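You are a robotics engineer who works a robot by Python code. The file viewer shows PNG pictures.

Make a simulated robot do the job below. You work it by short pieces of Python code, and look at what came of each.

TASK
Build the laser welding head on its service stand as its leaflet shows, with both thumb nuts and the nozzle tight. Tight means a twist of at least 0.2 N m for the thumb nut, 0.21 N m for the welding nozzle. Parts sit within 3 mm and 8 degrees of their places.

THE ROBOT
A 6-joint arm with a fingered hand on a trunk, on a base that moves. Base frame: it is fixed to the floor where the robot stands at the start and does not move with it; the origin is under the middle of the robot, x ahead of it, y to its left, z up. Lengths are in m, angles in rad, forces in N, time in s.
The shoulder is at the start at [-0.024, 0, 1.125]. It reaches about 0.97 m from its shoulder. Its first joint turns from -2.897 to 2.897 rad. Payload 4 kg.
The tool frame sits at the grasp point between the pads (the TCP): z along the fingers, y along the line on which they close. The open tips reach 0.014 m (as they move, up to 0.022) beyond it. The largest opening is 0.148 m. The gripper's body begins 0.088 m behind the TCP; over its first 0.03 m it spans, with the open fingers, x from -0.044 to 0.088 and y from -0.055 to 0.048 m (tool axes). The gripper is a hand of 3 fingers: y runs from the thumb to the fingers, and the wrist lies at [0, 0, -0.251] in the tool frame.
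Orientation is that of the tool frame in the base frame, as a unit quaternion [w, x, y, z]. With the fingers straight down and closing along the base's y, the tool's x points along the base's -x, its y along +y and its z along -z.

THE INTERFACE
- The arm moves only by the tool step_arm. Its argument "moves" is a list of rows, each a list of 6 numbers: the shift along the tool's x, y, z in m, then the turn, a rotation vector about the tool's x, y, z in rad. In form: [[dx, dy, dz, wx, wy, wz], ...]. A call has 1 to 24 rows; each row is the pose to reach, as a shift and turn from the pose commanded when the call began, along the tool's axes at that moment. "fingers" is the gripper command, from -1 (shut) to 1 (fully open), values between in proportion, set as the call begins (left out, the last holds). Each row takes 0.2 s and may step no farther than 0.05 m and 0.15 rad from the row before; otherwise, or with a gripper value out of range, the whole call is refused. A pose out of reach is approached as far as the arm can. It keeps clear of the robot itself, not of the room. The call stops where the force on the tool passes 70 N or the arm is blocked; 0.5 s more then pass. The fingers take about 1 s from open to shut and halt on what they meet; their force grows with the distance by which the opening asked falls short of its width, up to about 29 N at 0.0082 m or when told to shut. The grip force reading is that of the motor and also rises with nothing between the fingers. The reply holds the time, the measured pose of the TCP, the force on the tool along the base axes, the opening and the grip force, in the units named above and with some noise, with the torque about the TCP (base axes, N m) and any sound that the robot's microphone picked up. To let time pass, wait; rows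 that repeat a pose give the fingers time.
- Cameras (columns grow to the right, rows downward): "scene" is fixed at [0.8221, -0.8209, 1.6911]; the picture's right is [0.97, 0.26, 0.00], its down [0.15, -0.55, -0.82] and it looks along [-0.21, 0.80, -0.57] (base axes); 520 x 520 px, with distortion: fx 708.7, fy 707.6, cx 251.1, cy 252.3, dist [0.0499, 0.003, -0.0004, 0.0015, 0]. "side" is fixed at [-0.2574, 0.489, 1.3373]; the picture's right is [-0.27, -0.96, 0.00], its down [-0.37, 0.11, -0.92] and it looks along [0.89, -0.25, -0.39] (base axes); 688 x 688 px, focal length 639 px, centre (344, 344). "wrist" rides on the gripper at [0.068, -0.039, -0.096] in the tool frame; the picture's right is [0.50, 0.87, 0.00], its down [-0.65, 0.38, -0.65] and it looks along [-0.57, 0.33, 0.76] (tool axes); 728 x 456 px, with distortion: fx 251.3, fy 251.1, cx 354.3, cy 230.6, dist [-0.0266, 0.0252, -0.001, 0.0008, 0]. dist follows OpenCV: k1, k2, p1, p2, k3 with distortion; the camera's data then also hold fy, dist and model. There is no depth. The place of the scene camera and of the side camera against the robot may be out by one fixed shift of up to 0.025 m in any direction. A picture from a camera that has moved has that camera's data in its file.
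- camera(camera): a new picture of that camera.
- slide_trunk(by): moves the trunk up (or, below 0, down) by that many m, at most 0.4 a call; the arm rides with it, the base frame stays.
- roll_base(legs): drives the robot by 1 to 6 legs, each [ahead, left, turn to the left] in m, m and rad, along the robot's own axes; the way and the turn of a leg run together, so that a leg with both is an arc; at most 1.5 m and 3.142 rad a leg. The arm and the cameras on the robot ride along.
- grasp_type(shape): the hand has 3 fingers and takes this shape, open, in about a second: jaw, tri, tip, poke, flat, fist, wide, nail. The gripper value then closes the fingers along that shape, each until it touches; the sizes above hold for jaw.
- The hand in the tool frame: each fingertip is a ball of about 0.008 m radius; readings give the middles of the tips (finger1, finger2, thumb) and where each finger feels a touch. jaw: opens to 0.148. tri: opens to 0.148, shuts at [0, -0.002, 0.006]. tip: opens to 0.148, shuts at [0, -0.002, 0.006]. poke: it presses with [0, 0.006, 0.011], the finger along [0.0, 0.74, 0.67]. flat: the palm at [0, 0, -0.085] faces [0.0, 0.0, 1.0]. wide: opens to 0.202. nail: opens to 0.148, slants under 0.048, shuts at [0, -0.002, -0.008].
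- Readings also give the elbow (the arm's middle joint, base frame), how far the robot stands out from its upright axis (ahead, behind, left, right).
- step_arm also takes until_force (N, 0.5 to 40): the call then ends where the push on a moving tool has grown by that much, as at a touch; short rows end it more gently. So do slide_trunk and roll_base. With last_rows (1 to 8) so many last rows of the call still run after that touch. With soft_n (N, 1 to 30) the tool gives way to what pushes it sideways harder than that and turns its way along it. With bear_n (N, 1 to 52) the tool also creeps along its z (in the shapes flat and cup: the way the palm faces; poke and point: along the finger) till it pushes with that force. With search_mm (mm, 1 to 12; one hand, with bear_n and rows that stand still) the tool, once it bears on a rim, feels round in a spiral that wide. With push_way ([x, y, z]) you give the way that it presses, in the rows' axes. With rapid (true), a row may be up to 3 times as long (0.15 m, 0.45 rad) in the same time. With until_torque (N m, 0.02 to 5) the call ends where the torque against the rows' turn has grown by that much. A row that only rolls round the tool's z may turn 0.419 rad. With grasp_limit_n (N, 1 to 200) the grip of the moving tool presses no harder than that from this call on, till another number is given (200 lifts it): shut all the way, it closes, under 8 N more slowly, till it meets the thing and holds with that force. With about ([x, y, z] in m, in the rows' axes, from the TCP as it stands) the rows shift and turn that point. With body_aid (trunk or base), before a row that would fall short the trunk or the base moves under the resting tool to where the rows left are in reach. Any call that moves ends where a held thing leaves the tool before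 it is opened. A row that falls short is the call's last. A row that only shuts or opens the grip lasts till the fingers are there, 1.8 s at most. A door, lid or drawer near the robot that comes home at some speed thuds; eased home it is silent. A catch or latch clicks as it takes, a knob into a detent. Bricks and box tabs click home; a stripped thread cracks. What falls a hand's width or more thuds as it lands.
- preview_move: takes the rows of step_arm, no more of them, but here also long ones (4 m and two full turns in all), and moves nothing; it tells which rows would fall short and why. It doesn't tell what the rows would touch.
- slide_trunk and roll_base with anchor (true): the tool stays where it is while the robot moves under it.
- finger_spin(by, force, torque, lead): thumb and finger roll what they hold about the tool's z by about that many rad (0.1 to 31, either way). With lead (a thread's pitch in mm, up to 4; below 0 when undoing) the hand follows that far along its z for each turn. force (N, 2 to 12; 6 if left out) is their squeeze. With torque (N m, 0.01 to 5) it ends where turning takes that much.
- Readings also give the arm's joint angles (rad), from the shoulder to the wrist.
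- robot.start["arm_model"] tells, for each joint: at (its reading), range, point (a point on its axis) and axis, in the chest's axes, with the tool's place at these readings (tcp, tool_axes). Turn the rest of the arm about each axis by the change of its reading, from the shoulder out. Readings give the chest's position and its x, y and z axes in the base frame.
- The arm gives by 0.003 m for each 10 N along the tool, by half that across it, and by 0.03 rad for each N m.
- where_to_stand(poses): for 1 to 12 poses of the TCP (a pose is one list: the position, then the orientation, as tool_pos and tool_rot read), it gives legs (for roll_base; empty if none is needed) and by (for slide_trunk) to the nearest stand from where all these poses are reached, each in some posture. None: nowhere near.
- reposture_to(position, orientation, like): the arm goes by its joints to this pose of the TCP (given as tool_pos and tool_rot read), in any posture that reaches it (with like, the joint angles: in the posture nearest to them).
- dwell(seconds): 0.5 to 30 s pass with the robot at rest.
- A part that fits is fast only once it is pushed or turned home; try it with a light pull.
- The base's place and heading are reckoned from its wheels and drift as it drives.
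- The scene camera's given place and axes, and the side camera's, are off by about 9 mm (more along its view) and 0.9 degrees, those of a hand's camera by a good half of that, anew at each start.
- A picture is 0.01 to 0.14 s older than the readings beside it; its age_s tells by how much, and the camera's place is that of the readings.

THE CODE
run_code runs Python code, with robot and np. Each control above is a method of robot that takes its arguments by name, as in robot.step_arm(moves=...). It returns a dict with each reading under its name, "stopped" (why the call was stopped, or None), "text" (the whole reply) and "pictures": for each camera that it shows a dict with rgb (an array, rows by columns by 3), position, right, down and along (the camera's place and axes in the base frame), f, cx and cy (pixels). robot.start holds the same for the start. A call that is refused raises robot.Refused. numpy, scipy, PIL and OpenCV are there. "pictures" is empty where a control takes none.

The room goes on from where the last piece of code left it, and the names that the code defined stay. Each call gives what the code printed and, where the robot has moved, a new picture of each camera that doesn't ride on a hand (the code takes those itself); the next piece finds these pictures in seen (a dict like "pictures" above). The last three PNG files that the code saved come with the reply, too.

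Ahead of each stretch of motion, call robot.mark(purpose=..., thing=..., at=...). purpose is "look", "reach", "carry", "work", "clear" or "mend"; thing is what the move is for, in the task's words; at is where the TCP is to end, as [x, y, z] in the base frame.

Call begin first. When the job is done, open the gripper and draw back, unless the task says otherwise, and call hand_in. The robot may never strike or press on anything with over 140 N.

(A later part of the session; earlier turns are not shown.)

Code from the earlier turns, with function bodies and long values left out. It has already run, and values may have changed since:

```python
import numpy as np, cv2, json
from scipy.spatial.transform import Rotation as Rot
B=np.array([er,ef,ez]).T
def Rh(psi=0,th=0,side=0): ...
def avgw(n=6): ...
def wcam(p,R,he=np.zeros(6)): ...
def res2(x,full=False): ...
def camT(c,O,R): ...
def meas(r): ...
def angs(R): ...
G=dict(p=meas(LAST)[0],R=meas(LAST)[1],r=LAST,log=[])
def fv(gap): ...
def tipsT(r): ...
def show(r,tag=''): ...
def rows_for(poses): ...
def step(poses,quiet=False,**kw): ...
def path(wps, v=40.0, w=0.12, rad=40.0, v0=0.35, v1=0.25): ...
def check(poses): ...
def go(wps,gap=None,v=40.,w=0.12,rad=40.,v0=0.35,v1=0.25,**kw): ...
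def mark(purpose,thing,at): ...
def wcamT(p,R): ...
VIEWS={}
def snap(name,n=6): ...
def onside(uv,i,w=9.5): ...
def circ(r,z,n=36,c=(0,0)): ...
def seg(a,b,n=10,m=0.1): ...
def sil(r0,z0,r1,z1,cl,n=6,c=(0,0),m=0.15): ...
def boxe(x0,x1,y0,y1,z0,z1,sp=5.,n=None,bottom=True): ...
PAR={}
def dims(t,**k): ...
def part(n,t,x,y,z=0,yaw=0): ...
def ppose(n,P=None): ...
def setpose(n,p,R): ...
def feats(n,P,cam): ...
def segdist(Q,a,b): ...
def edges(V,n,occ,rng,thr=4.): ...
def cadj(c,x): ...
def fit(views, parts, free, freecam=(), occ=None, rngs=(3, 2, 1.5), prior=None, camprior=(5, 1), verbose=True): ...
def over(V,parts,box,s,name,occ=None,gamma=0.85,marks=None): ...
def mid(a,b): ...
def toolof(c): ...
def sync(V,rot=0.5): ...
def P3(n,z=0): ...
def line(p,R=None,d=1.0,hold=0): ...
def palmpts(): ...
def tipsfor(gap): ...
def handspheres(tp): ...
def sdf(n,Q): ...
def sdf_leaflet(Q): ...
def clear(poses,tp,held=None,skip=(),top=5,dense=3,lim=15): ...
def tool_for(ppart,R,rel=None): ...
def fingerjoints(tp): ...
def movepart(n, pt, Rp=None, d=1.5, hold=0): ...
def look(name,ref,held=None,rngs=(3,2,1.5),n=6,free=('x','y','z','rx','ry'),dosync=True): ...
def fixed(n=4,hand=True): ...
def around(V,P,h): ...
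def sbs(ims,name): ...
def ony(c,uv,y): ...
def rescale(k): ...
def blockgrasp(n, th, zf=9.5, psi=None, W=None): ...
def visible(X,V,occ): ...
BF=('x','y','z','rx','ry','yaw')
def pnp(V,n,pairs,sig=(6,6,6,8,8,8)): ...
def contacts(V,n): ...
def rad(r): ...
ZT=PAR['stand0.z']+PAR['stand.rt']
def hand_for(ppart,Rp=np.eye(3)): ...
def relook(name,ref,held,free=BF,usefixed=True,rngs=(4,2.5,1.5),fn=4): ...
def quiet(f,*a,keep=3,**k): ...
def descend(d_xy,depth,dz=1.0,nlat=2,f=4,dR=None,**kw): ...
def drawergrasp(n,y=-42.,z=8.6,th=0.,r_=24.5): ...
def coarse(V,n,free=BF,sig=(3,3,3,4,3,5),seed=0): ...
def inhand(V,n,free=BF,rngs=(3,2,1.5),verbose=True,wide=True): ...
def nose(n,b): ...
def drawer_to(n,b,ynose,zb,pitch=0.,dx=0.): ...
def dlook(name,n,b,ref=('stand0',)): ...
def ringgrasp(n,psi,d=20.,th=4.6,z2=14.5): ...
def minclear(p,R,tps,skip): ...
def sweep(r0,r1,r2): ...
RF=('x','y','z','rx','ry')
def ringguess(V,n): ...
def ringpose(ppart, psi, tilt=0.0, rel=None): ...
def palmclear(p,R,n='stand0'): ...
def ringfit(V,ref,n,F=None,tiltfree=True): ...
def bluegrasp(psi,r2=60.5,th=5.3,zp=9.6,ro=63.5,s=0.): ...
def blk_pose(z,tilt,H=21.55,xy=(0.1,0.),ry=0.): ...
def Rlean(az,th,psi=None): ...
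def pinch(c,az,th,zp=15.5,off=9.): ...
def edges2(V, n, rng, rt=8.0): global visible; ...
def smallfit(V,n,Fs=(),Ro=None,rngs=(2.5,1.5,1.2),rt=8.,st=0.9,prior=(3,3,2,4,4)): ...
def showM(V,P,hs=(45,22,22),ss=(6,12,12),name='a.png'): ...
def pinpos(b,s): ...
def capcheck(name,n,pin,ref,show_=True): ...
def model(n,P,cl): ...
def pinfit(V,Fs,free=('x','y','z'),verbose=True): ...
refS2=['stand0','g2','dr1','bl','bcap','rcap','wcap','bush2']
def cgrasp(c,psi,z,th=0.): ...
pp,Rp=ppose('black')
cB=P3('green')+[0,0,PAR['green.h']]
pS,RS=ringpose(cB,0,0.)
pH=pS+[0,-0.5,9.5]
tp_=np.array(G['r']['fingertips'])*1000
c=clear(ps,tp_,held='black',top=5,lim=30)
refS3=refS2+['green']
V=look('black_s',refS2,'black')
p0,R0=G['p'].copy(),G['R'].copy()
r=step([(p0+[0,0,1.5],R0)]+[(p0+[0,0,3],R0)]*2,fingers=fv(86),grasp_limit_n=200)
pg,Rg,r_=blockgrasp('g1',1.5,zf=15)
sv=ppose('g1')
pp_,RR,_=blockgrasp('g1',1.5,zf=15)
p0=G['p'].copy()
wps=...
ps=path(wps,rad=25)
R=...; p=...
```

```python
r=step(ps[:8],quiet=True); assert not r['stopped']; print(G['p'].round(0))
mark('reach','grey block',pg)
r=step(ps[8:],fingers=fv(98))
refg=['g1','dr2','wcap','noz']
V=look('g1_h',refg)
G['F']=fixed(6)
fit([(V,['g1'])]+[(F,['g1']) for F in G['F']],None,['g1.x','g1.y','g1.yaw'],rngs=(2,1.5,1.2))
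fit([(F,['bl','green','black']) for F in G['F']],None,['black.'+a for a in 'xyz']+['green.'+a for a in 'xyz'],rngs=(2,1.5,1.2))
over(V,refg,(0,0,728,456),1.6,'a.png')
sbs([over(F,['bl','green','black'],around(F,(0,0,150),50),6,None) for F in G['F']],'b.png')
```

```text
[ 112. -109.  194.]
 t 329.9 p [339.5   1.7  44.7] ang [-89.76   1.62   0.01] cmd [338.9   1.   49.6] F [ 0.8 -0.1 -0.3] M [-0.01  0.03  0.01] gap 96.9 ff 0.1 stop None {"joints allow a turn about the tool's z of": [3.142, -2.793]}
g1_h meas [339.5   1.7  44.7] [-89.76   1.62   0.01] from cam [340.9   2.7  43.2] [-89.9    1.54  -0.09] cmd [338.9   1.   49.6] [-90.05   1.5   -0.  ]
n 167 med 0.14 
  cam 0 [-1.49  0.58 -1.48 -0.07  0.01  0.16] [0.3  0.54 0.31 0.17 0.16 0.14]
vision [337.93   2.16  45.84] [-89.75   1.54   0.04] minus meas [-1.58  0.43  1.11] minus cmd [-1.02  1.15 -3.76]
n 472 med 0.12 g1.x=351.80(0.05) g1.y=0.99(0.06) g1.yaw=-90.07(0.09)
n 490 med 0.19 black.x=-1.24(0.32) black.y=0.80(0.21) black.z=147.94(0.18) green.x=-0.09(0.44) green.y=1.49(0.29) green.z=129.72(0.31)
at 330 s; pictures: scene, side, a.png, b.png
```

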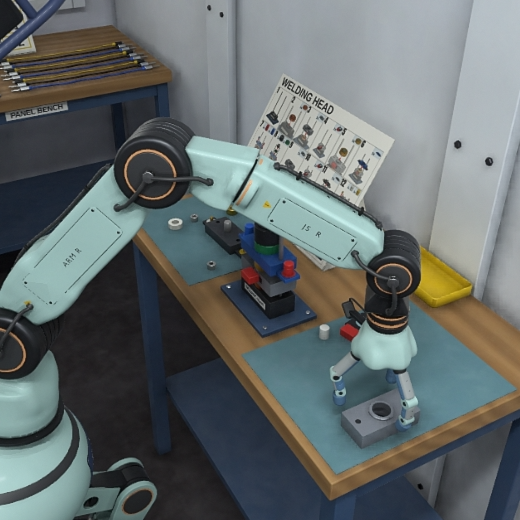

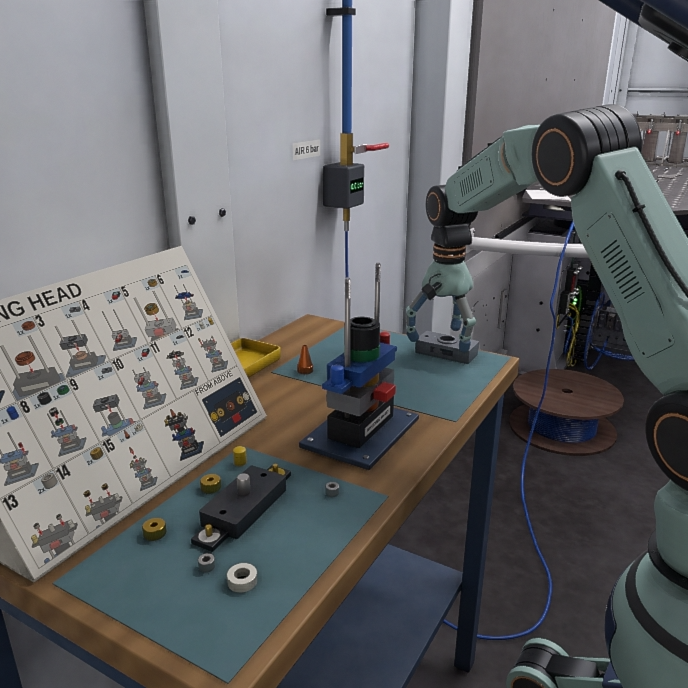

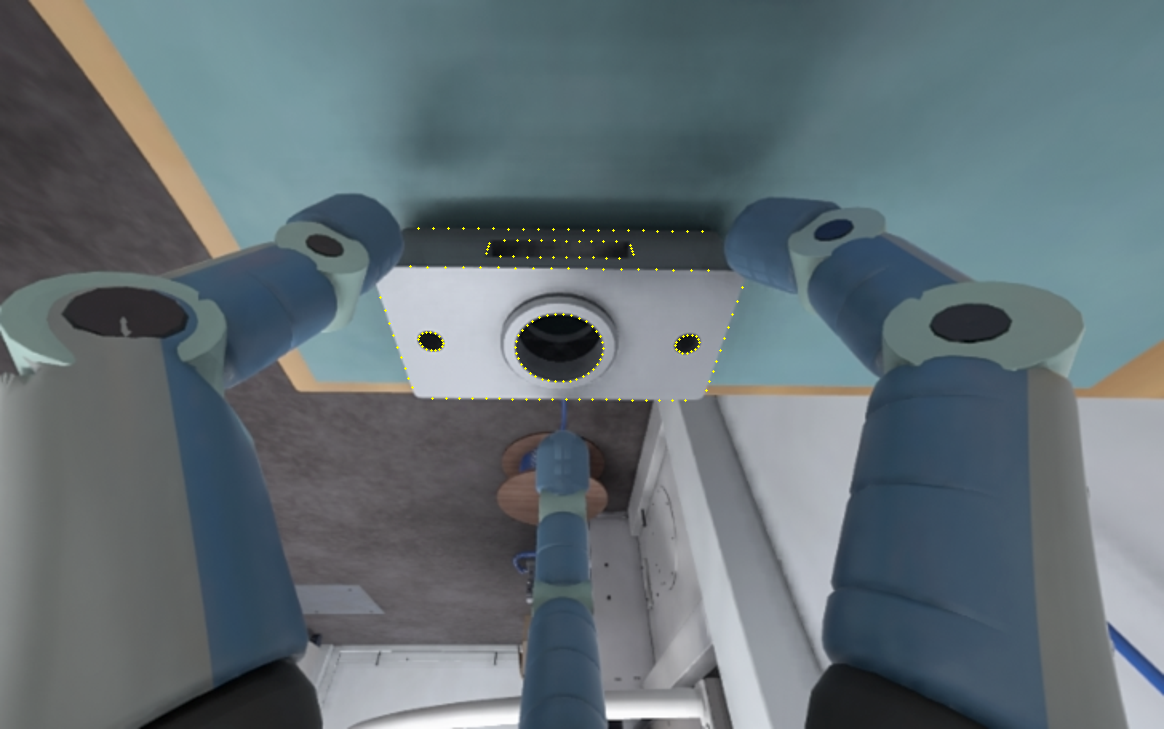

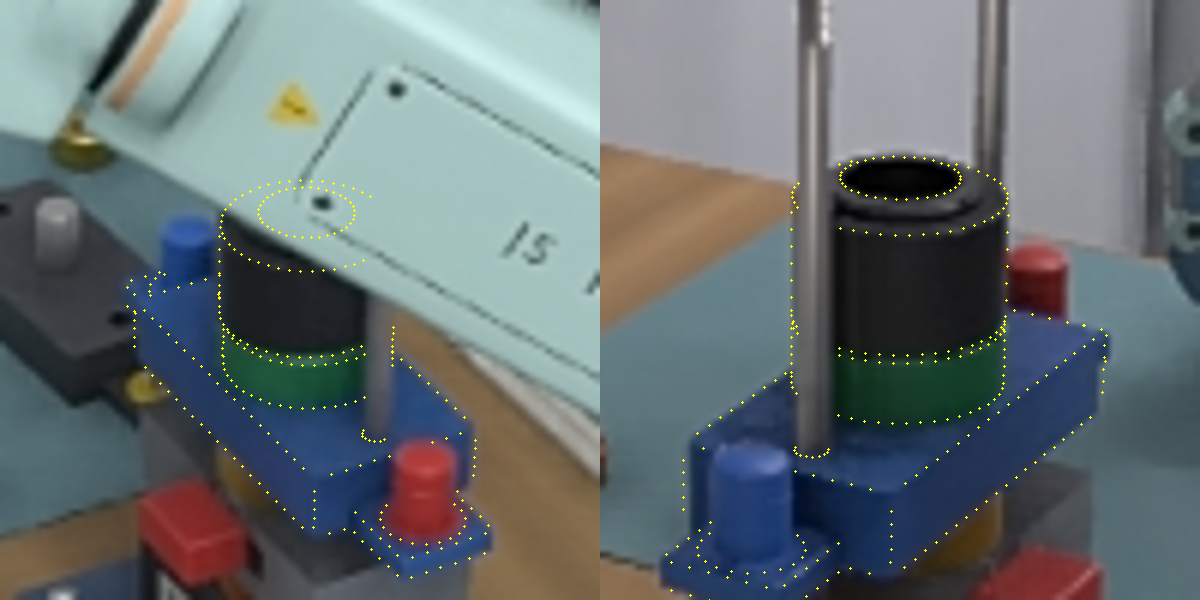

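```python
pg,Rg,r_=blockgrasp('g1',1.5,zf=14.5); pg=pg+[-1.0,0,0]
d=pg-G['p']; print(d); d[:2]*=0.7
p0=G['p'].copy()
ps=[(p0+[d[0]*a,d[1]*a,d[2]*b],G['R']) for a,b in ((0.5,0.15),(1,0.4),(1,0.65),(1,0.85),(1,0.95),(1,1))]
r=step(ps,until_force=3)
V=look('g1_g',refg); contacts(V,'g1'); d=pg-G['p']; print(d)
```

```text
[  0.0125  -1.1559 -24.7411]
 t 331.6 p [339.7   1.5  21.2] ang [-89.76   1.62   0.01] cmd [337.9   1.3  21.1] F [ 0.3  1.3 -0.3] M [0.03 0.03 0.03] gap 96.9 ff 0.1 stop None {"joints allow a turn about the tool's z of": [3.142, -2.793]}
g1_g meas [339.7   1.5  21.2] [-89.76   1.62   0.01] from cam [340.1   2.1  19.8] [-89.8    1.64  -0.09] cmd [337.9   1.3  21.1] [-89.82   1.55   0.01]
n 171 med 0.13 
  cam 0 [-1.17  0.35  1.49 -0.06 -0.03 -0.01] [0.18 0.44 0.26 0.14 0.14 0.13]
vision [337.6    1.78  22.39] [-89.8    1.63   0.03] minus meas [-2.13  0.26  1.16] minus cmd [-0.34  0.43  1.29]
tips in part [[-50.2, -42.7, 15.8], [-1.1, 42.3, 18.3], [48.6, -42.3, 15.8]] touch []
[ 0.3415 -0.7808 -1.291 ]
at 332 s; pictures: scene, side
```

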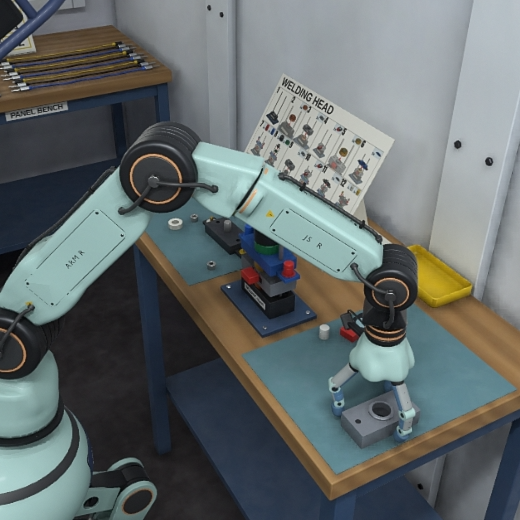

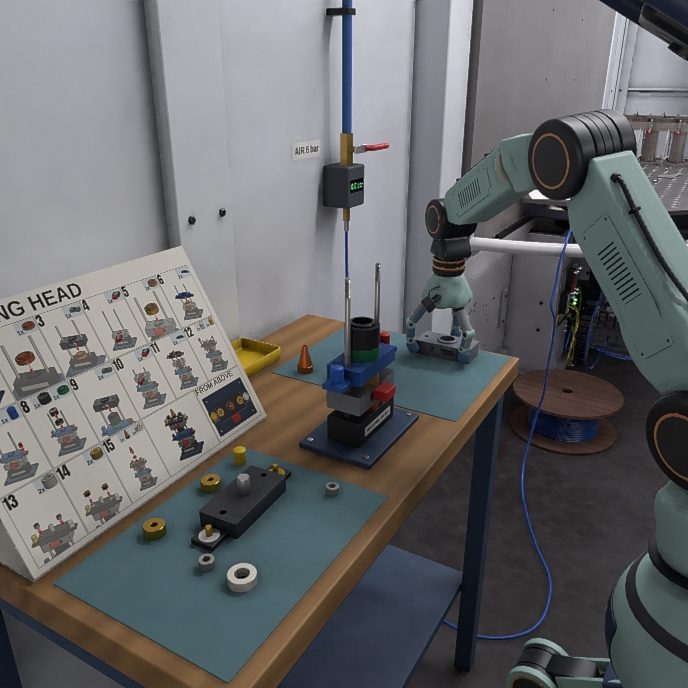

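```python
p0=G['p'].copy()
r=step([(p0+[0.2,-0.4,-1.3],G['R'])]*4,fingers=-1,grasp_limit_n=7); print(rad(r))
r=step([(G['p'],G['R'])]*8,fingers=-1,grasp_limit_n=12); print(rad(r))
V=look('g1_c',['dr2','wcap','noz','g1'],dosync=False); V['cam']=wcamT(G['p'],G['R'])
fit([(V,['g1'])],None,['g1.'+a for a in BF],rngs=(6,4,2.5,1.5,1.2)); contacts(V,'g1')
p,R=toolof(V['cam']); pp,Rp=ppose('g1'); G['rel']=(R.T@(pp-p),R.T@Rp); print(B.T@G['rel'][0])
over(V,['g1'],(200,100,520,330),3.5,'a.png')
```

```text
t 332.9 p [340.3   0.7  18.5] ang [-89.76   1.72  -0.12] cmd [337.8   1.4  21.1] F [-0.2 -1.2 -0.1] M [-0.    0.07 -0.02] gap 73.4 ff 0.2 stop None {'mean force': [-0.11, 0.06, 0.03], 'touch': [[0.0321, 0.0251, 0.0064], [-0.0351, 0.0208, 0.0059], [-0.0062, -0.0404, 0.0059]], "joints allow a turn about the tool's z of": [3.142, -2.793]}
[[44.5, -0.1, 6.6], [48.2, 0.8, 6.1], [43.8, 0.0, 5.9]]
 t 334.7 p [340.3   1.1  18.4] ang [-89.76   1.72  -0.12] cmd [337.8   1.4  21.1] F [-0.7  0.8  0.4] M [ 0.04 -0.06  0.  ] gap 62.0 ff 12.1 stop None {'mean force': [-1.18, 0.73, -0.09], 'touch': [[0.023, 0.0181, 0.005], [-0.0391, 0.0215, 0.0063], [-0.005, -0.0313, 0.0051]], "joints allow a turn about the tool's z of": [3.142, -2.793]}
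[[31.8, -1.5, 5.0], [50.2, 1.2, 6.1], [33.6, 0.6, 4.8]]
g1_c meas [340.3   1.1  18.4] [-89.76   1.72  -0.12] from cam [340.1   2.9  19.7] [-89.82   1.79  -0.38] cmd [337.8   1.4  21.1] [-89.8    1.62   0.01]
n 55 med 0.22 
  cam 0 [-0.04 -0.48 -0.2  -0.2  -0.14  0.07] [0.35 0.62 0.51 0.22 0.3  0.25]
n 51 med 0.14 g1.x=353.37(0.31) g1.y=1.88(0.11) g1.z=1.85(0.21) g1.rx=1.67(0.24) g1.ry=-3.56(0.25) g1.yaw=-87.89(0.31)
tips in part [[-27.8, -30.8, 15.0], [2.4, 35.6, 12.4], [27.7, -32.7, 16.8]] touch [[-28.0, -24.5, 14.8], [2.0, 30.0, 12.4], [28.7, -26.8, 16.3]]
[-0.4494 15.0209 19.6713]
at 335 s; pictures: scene, side, a.png
```

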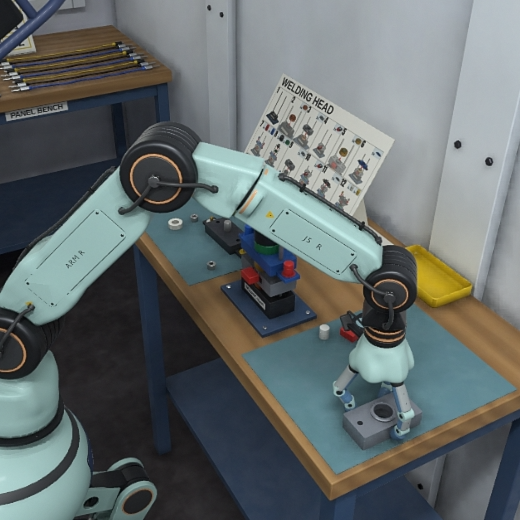

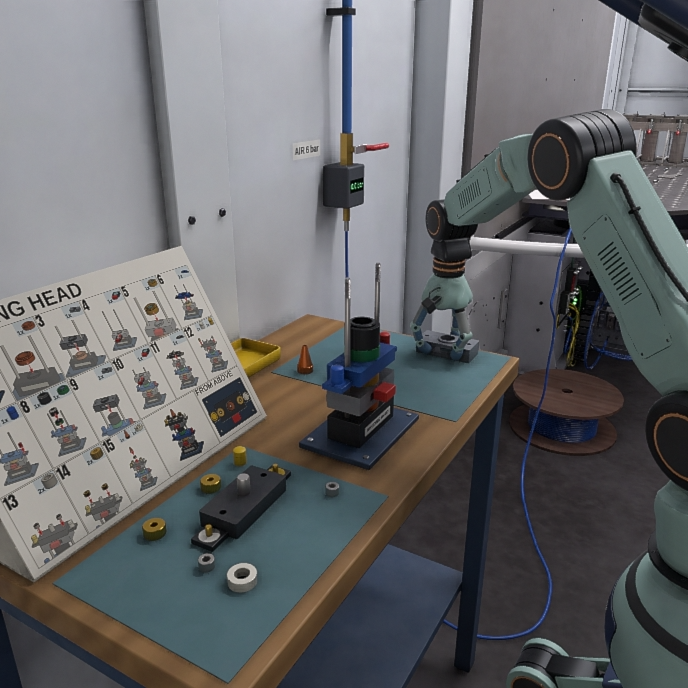

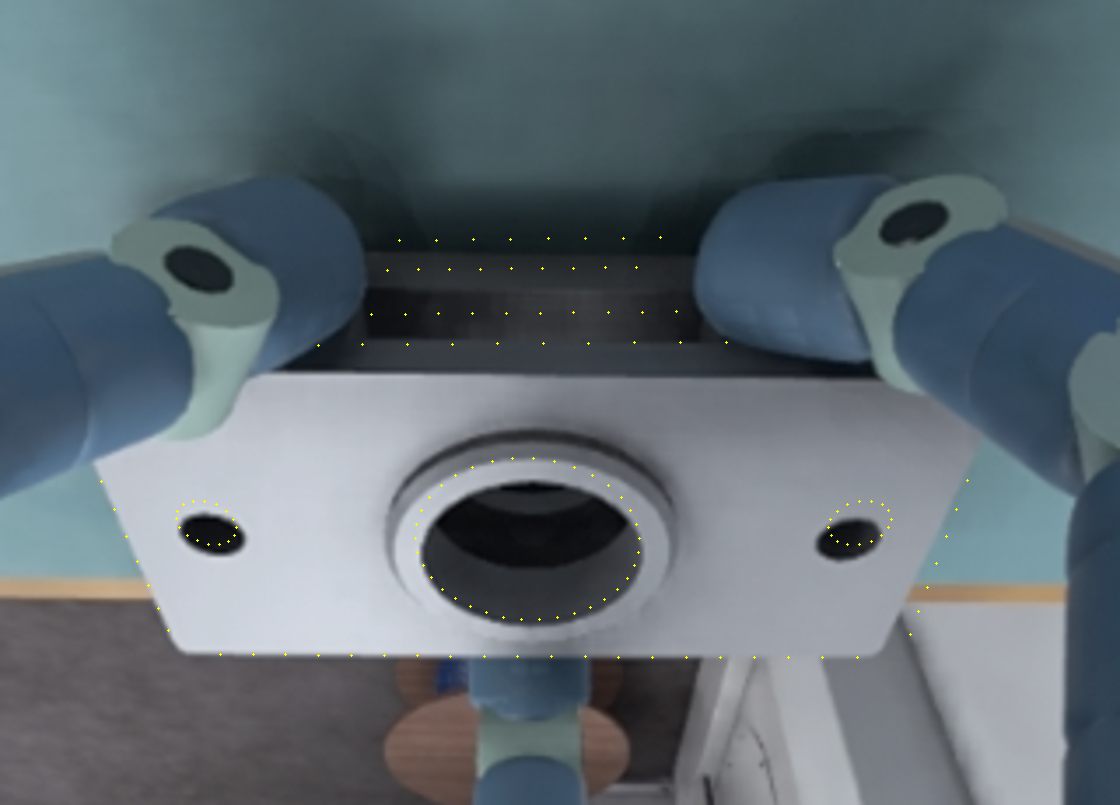

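```python
setpose('g1',np.array([356,1,0.5]),Rot.from_euler('z',-90,degrees=True).as_matrix()); p,R=toolof(V['cam']); pp,Rp=ppose('g1'); G['rel']=(R.T@(pp-p),R.T@Rp)
inhand(V,'g1'); contacts(V,'g1')
mark('carry','grey block',hand_for((0,0,179))[0])
p0=G['p'].copy()
r=step([(p0+[0,0,z],G['R']) for z in (1.5,5,10,14,14,14)]); print(rad(r))
V=snap('g1_l'); V['cam']=wcamT(G['p'],G['R']); inhand(V,'g1'); contacts(V,'g1')
over(V,['g1'],(200,100,520,330),3.5,'a.png')
```

```text
score 0.87 n 136 med 0.19 g1.x=355.53(0.19) g1.y=1.52(0.07) g1.z=0.80(0.12) g1.rx=-0.29(0.17) g1.ry=0.09(0.18) g1.yaw=-90.43(0.20)
in hand (right,fwd,along) [-0.08 17.16 20.78] lean fwd 1.71 side -0.28 yaw -0.62
tips in part [[-26.3, -35.1, 14.9], [1.0, 32.6, 15.7], [29.3, -34.6, 14.8]] touch [[-26.7, -28.8, 15.1], [0.8, 27.0, 15.3], [30.1, -28.6, 14.7]]
 t 336.2 p [338.9   1.3  34.1] ang [-89.92   1.51   0.02] cmd [337.8   1.4  35.1] F [ 0.5  0.2 -3.4] M [0.03 0.03 0.02] gap 60.9 ff 11.9 stop None {'mean force': [-0.25, -0.14, -3.01], 'touch': [[0.0207, 0.0146, 0.0037], [-0.0387, 0.0225, 0.0064], [-0.0046, -0.0301, 0.0042]], "joints allow a turn about the tool's z of": [3.142, -2.793]}
[[27.5, -3.0, 3.5], [49.1, 0.5, 5.6], [33.7, -0.6, 3.0]]
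g1_l meas [338.9   1.3  34.1] [-89.92   1.51   0.02] from cam [338.6   1.4  32.6] [-89.9    1.51  -0.2 ] cmd [337.8   1.4  35.1] [-89.8    1.62   0.01]
score 0.91 n 132 med 0.2 g1.x=355.19(0.19) g1.y=1.16(0.07) g1.z=14.37(0.13) g1.rx=-0.92(0.17) g1.ry=0.78(0.18) g1.yaw=-89.65(0.22)
in hand (right,fwd,along) [ 0.28 16.8  21.2 ] lean fwd 2.40 side -0.91 yaw 0.18
tips in part [[-22.4, -33.8, 16.7], [0.6, 31.6, 16.9], [29.4, -33.9, 16.3]] touch [[-23.1, -28.1, 16.7], [-0.1, 27.3, 16.0], [28.3, -28.6, 15.4]]
at 336 s; pictures: scene, side, a.png
```

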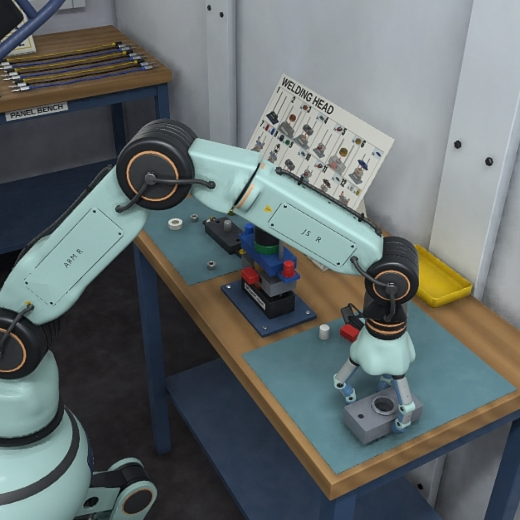

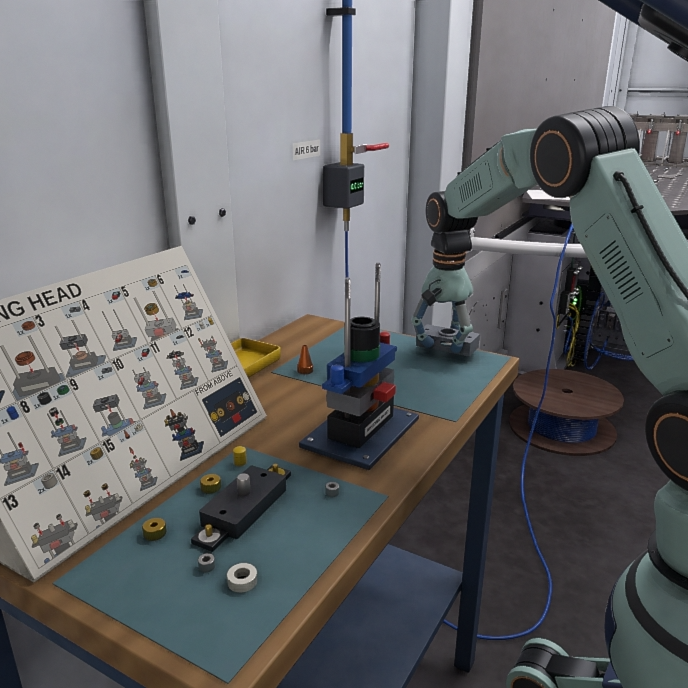

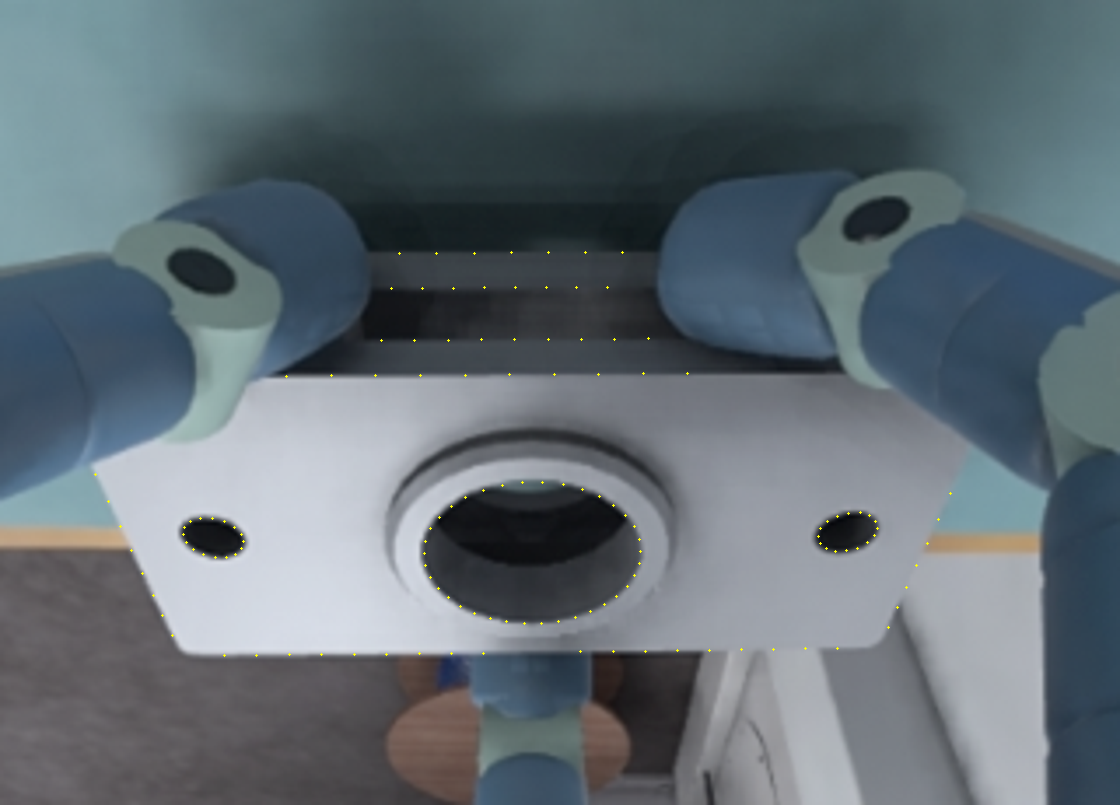

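```python
pT,RT_=hand_for((0,0,ZT+10)); print(pT.round(1),angs(RT_))
tp_=np.array(G['r']['fingertips'])*1000
wps=[((335,0,85),G['R']),((270,-10,220),Rh(-60,2)),((130,-18,322),Rh(-15,2)),(pT+[8,0,24],RT_),(pT,RT_)]
ps=path(wps,v=38); print(check(ps)); print(clear(ps,tp_,held='g1',top=4,lim=40))
r=go(wps,v=38)
refT=['stand0','g2','dr1','bl','tp','wcap','ycap','nut2','bush2','dr2','black','rcap','bcap']
V=relook('g1_hover',refT,'g1')
print(ppose('g1')[0].round(2),[round(PAR['g1.'+a],2) for a in('yaw','rx','ry')])
contacts(V,'g1')
over(V,refT+['g1'],(0,0,728,456),1.6,'a.png')
sbs([over(F,['g1','stand0'],around(F,(0,0,260),60),5,None) for F in G['F']],'b.png')
```

```text
[  0.  -17.7 288.6] [-0.16  2.4  -0.91]
{'n': 19, 'err': np.float64(0.0), 'margin': array([2.24, 1.39, 1.08, 2.74, 0.35, 1.92]), 'q6': np.float64(1.05), 'dq': np.float64(0.1), 'end': array([-0.06, -0.08,  1.42,  0.  ,  1.54, -1.01])}
HELD-stand0 13.1@18; HELD-mat 26.0@0; t2-stand0 34.3@18; t1-mat 35.7@0
 t 340.6 p [  3.8 -16.1 286.4] ang [-0.39  2.13 -0.55] cmd [  0.  -17.7 288.6] F [-0.8 -0.2 -2.9] M [-0.04 -0.01 -0.01] gap 60.5 ff 12.2 stop None {'touch': [[0.0198, 0.0131, 0.0043], [-0.0392, 0.0228, 0.006], [-0.0049, -0.0297, 0.0038]], "joints allow a turn about the tool's z of": [4.014, -1.92]}
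g1_hover meas [  3.8 -16.1 286.4] [-0.39  2.13 -0.55] from cam [  3.6 -16.  286. ] [-0.43  2.32 -0.78] cmd [  0.  -17.7 288.6] [-0.16  2.4  -0.91]
n 1016 med 0.22 
  cam 0 [ 2.2   0.23  0.23 -0.11 -0.04  0.16] [0.16 0.22 0.17 0.04 0.03 0.02]
score 0.95 n 130 med 0.21 g1.x=3.21(0.07) g1.y=0.68(0.18) g1.z=267.09(0.12) g1.rx=-0.73(0.18) g1.ry=0.06(0.16) g1.yaw=0.27(0.22)
in hand (right,fwd,along) [-0.14 16.83 21.33] lean fwd 2.90 side -0.65 yaw 0.45
n 1302 med 0.19 g1.x=3.10(0.12) g1.y=0.39(0.15) g1.z=266.92(0.10) g1.rx=-0.61(0.16) g1.ry=-0.02(0.10) g1.yaw=0.19(0.15)
  cam 0 [-0.1  -0.49 -0.26  0.09 -0.01  0.01] [0.14 0.17 0.1  0.03 0.02 0.02]
vision [  3.46 -17.31 287.62] [-0.16  2.26 -0.69] minus meas [-0.36 -1.23  1.19] minus cmd [ 3.46  0.36 -1.03]
[  3.1    0.39 266.92] [np.float64(0.19), np.float64(-0.61), np.float64(-0.02)]
tips in part [[-19.5, -34.0, 16.9], [1.8, 31.5, 17.0], [28.1, -34.1, 16.0]] touch [[-21.1, -28.2, 15.9], [0.4, 27.7, 16.8], [28.4, -28.5, 15.8]]
at 341 s; pictures: scene, side, a.png, b.png
```

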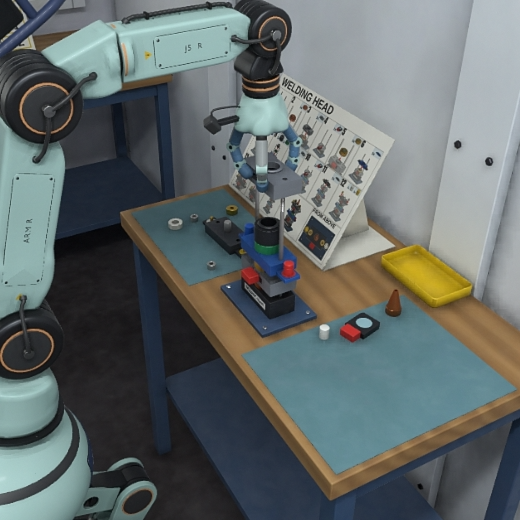

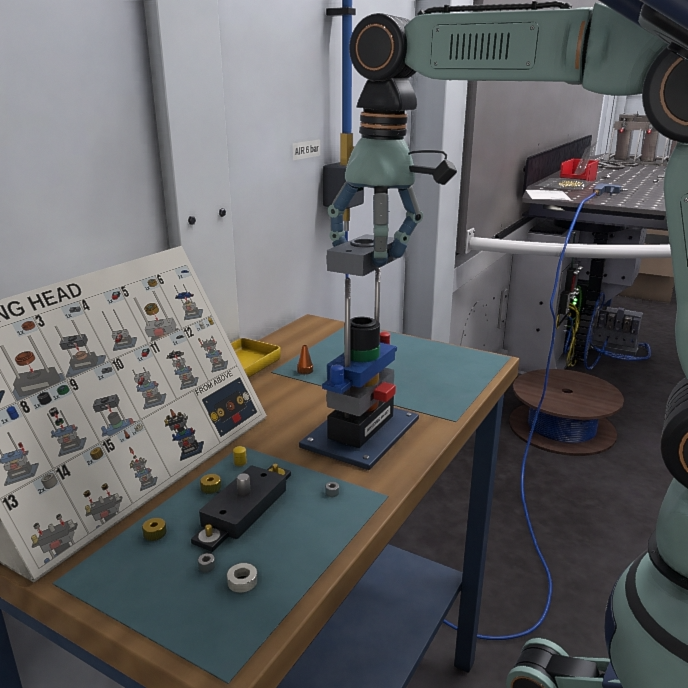

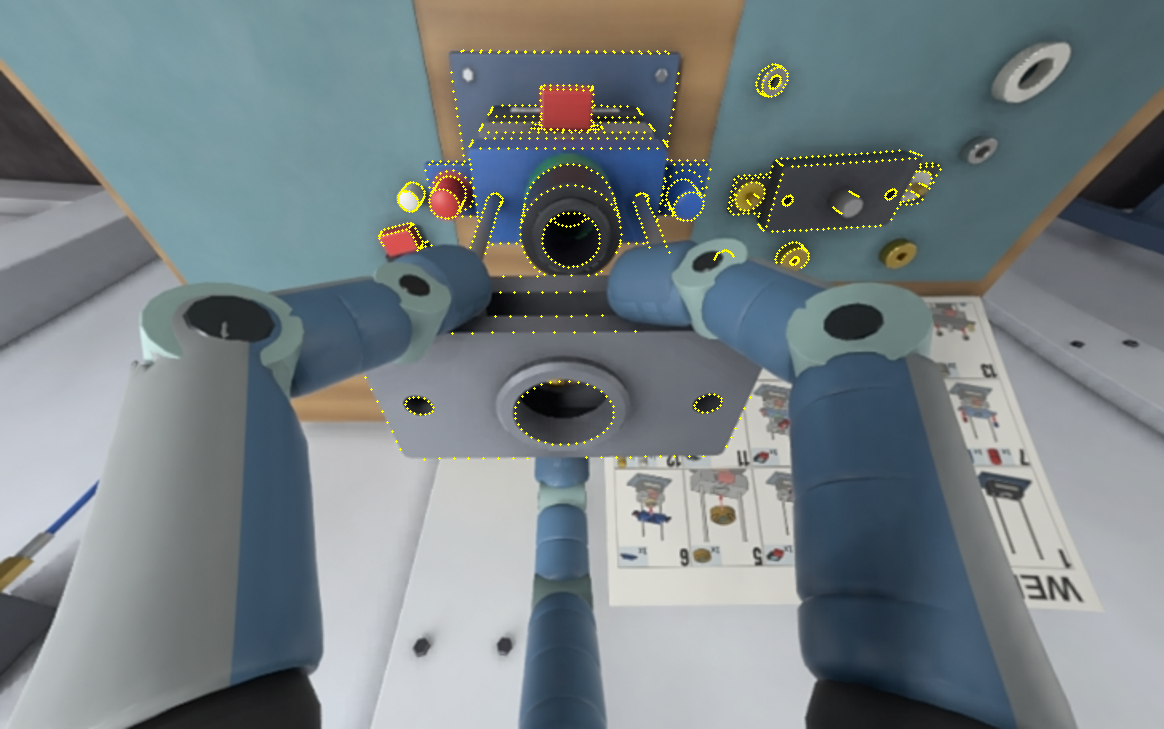

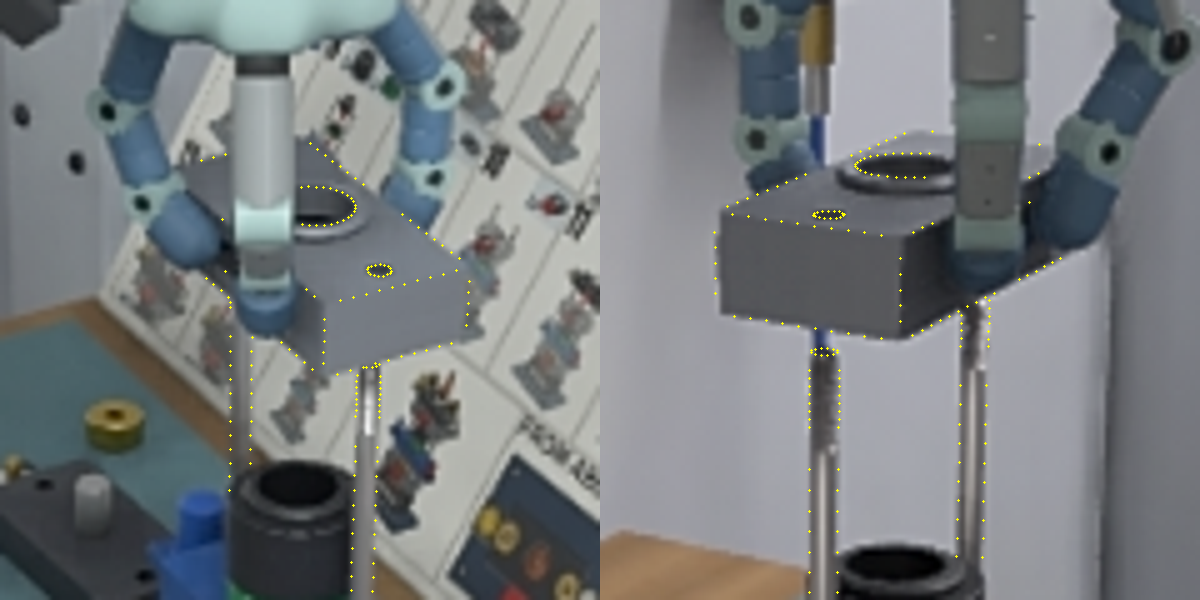

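```python
p0=G['p'].copy(); R1=Rot.from_euler('x',0.4,degrees=True).as_matrix()@G['R']
r=step([(p0+[-1.6,-0.2,-1.5],R1),(p0+[-2.6,-0.4,-3.5],R1),(p0+[-2.6,-0.4,-5.5],R1)],until_force=3)
V=relook('g1_h2',refT,'g1')
print(ppose('g1')[0].round(2),[round(PAR['g1.'+a],2) for a in('yaw','rx','ry')])
```

```text
t 341.7 p [ -1.  -15.2 281.5] ang [-0.28  2.59 -0.77] cmd [  0.9 -17.7 282.1] F [-0.1 -0.1 -3.6] M [-0.03 -0.06 -0.03] gap 59.6 ff 11.6 stop None {'touch': [[0.0209, 0.0122, 0.0043], [-0.0373, 0.0232, 0.0067], [-0.0052, -0.0295, 0.0039]], "joints allow a turn about the tool's z of": [4.014, -1.92]}
g1_h2 meas [ -1.  -15.2 281.5] [-0.28  2.59 -0.77] from cam [ -0.4 -15.7 281.9] [-0.39  2.86 -0.89] cmd [  0.9 -17.7 282.1] [-0.24  2.67 -0.72]
n 1019 med 0.23 
  cam 0 [ 0.32  0.46  1.45 -0.1   0.12  0.14] [0.16 0.22 0.16 0.04 0.03 0.02]
score 0.94 n 129 med 0.2 g1.x=-0.58(0.07) g1.y=0.99(0.18) g1.z=262.50(0.12) g1.rx=-0.19(0.18) g1.ry=0.14(0.16) g1.yaw=1.90(0.21)
in hand (right,fwd,along) [-0.51 16.51 21.56] lean fwd 2.81 side -0.78 yaw 2.08
n 1302 med 0.2 g1.x=-0.90(0.11) g1.y=0.53(0.15) g1.z=262.44(0.10) g1.rx=-0.16(0.16) g1.ry=-0.37(0.11) g1.yaw=1.53(0.15)
  cam 0 [-0.19 -0.56 -0.24  0.1  -0.02  0.  ] [0.14 0.17 0.1  0.03 0.02 0.02]
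vision [  0.05 -16.9  283.17] [-0.17  2.71 -0.89] minus meas [ 1.04 -1.75  1.64] minus cmd [-0.81  0.81  1.05]
[ -0.9    0.53 262.44] [np.float64(1.53), np.float64(-0.16), np.float64(-0.37)]
at 342 s; pictures: scene, side
```

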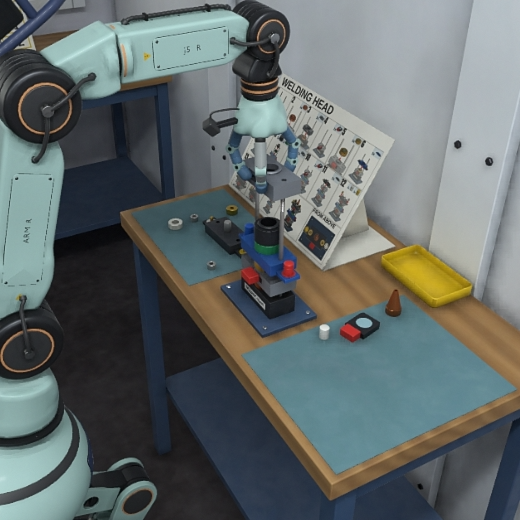

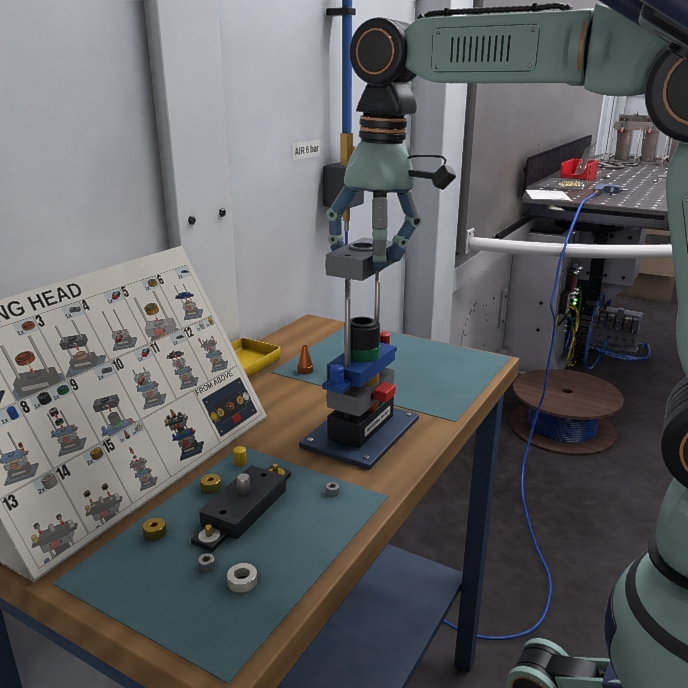

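```python
pp,Rp=ppose('g1'); dR=Rot.from_euler('z',-1.65,degrees=True).as_matrix()
R1=dR@G['R']; p1=np.array([-0.25,0.15,pp[2]])+dR@(G['p']-pp); print(p1-G['p'])
ps=[((G['p']+p1)/2-[0,0,0.3],R1),(p1-[0,0,1],R1)]+[(p1+[0,0,-z],R1) for z in np.r_[2,3,4,5,6,7,8,9.5,11,13,15]]
r=step(ps,until_force=3.5)
V=relook('g1_thr',refT,'g1')
sbs([over(F,['g1','stand0'],around(F,(0,0,250),60),5,None) for F in G['F']],'b.png')
```

```text
[ 0.1502 -0.3995  0.    ]
 t 344.7 p [ -0.4 -17.4 267.9] ang [-1.67  2.49 -0.87] cmd [  0.2 -17.3 268.2] F [-0.3 -0.9 -3.1] M [-0.06  0.01  0.09] gap 60.0 ff 12.4 stop None {'touch': [[0.0195, 0.0126, 0.0062], [-0.0404, 0.0222, 0.006], [-0.0059, -0.0297, 0.0039]], "joints allow a turn about the tool's z of": [3.84, -1.92]}
g1_thr meas [ -0.4 -17.4 267.9] [-1.67  2.49 -0.87] from cam [ -1.1 -17.4 267. ] [-1.59  2.48 -0.96] cmd [  0.2 -17.3 268.2] [-1.88  2.71 -0.85]
n 958 med 0.22 
  cam 0 [-0.22 -0.94  1.64 -0.03  0.03  0.32] [0.17 0.22 0.17 0.04 0.03 0.02]
score 0.94 n 127 med 0.22 g1.x=-0.48(0.08) g1.y=-0.41(0.19) g1.z=249.05(0.14) g1.rx=-0.35(0.18) g1.ry=-0.04(0.19) g1.yaw=-0.55(0.25)
in hand (right,fwd,along) [ 0.28 17.   21.21] lean fwd 2.87 side -0.97 yaw 0.87
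n 1253 med 0.18 g1.x=-0.53(0.12) g1.y=-0.18(0.15) g1.z=248.68(0.10) g1.rx=-0.17(0.16) g1.ry=-0.69(0.11) g1.yaw=-1.18(0.15)
  cam 0 [-0.08 -0.18 -0.12  0.04 -0.01  0.  ] [0.15 0.17 0.11 0.03 0.03 0.02]
vision [ -0.93 -18.45 269.41] [-1.39  2.56 -0.91] minus meas [-0.53 -1.04  1.48] minus cmd [-1.13 -1.16  1.24]
at 345 s; pictures: scene, side, b.png
```

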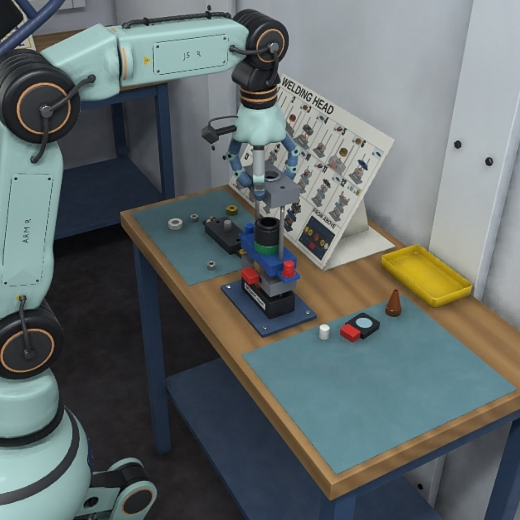

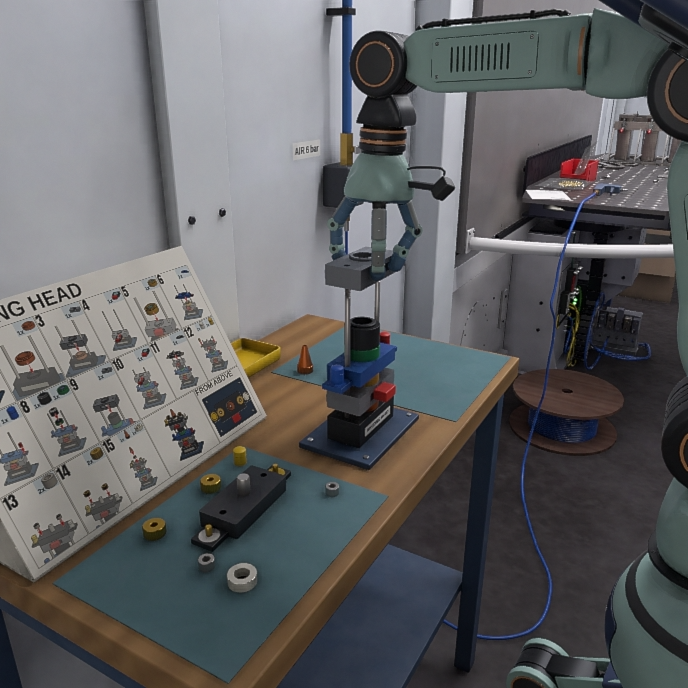

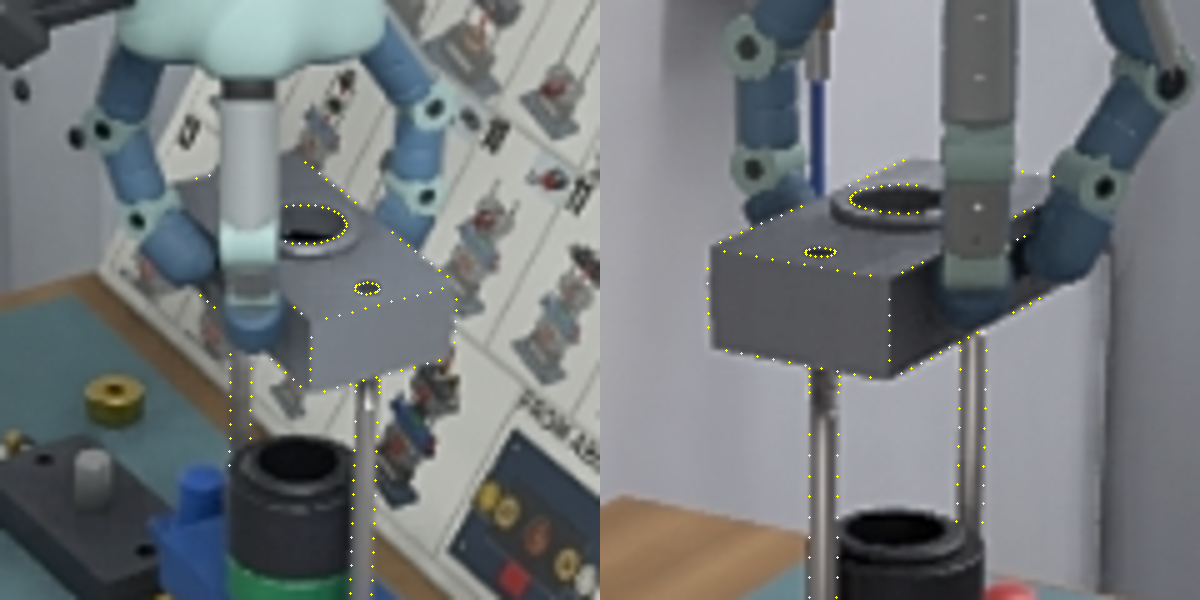

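```python
pp,Rp=ppose('g1'); dR=Rot.from_rotvec(np.radians([0.1,0.3,1.0])).as_matrix()
R1=dR@G['R']; p1=np.array([-0.2,0.2,pp[2]])+dR@(G['p']-pp)
ps=[(p1-[0,0,z],R1) for z in np.r_[3,np.arange(8,59,5),61]]
r=step(ps,until_force=4.5)
if not r['stopped']: r=descend((0,0),11.5,dz=1.2,nlat=1,f=8)
V=relook('g1_seat',['stand0','g2','dr1','bl','tp','wcap','bush2','rcap','bcap'],'g1')
contacts(V,'g1')
sbs([over(F,['g1','black','stand0'],around(F,(0,0,180),60),5,None) for F in G['F']],'b.png')
```

```text
t 347.8 p [ -0.1 -16.6 205.5] ang [-1.09  2.58 -1.37] cmd [ -0.2 -18.1 208.4] F [ 0.5 -1.8 -2.5] M [-0.04 -0.01  0.02] gap 60.0 ff 11.9 stop None {'touch': [[0.019, 0.0113, 0.0053], [-0.04, 0.0229, 0.0054], [-0.0047, -0.0295, 0.0045]], "joints allow a turn about the tool's z of": [4.014, -1.92]}
 t 350.7 p [  0.7 -16.7 198.9] ang [-1.09  2.79 -1.07] cmd [  0.7 -16.7 198.9] F [ 0.1 -0.4 -0.3] M [-0.06 -0.01  0.04] gap 60.0 ff 11.6 stop stopped in row 11: the force on the tool changed by as much as was asked; the commanded pose now lies on the row's line, as far along as the tool got {'touch': [[0.0193, 0.0115, 0.0056], [-0.0399, 0.0223, 0.0056], [-0.0053, -0.0293, 0.0039]], "joints allow a turn about the tool's z of": [4.014, -1.92], 'stopped in row 11': "the force on the tool changed by as much as was asked; the commanded pose now lies on the row's line, as far along as the tool got"}
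g1_seat meas [  0.7 -16.7 198.9] [-1.09  2.79 -1.07] from cam [ -0.1 -17.8 198.6] [-0.97  2.77 -1.29] cmd [  0.7 -16.7 198.9] [-1.09  2.79 -1.07]
n 650 med 0.22 
  cam 0 [-0.47 -1.56  1.25  0.13  0.03  0.37] [0.08 0.13 0.1  0.03 0.02 0.02]
score 0.87 n 110 med 0.17 g1.x=-0.12(0.10) g1.y=0.23(0.21) g1.z=179.91(0.15) g1.rx=-0.07(0.19) g1.ry=0.16(0.20) g1.yaw=-0.34(0.28)
in hand (right,fwd,along) [ 0.5  17.46 21.27] lean fwd 2.98 side -1.01 yaw 0.37
n 915 med 0.19 g1.x=-0.18(0.10) g1.y=0.19(0.15) g1.z=179.96(0.11) g1.rx=-0.05(0.16) g1.ry=0.03(0.15) g1.yaw=-0.41(0.18)
  cam 0 [-0.09 -0.08  0.08  0.01 -0.02 -0.01] [0.08 0.12 0.09 0.03 0.02 0.02]
vision [ -0.47 -18.36 200.36] [-0.69  2.92 -1.15] minus meas [-1.19 -1.67  1.44] minus cmd [-1.19 -1.67  1.44]
tips in part [[-19.6, -34.0, 17.3], [1.2, 31.4, 17.0], [26.3, -34.1, 14.6]] touch [[-19.9, -29.1, 14.6], [0.6, 27.4, 17.2], [27.7, -28.5, 15.4]]
at 351 s; pictures: scene, side, b.png
```

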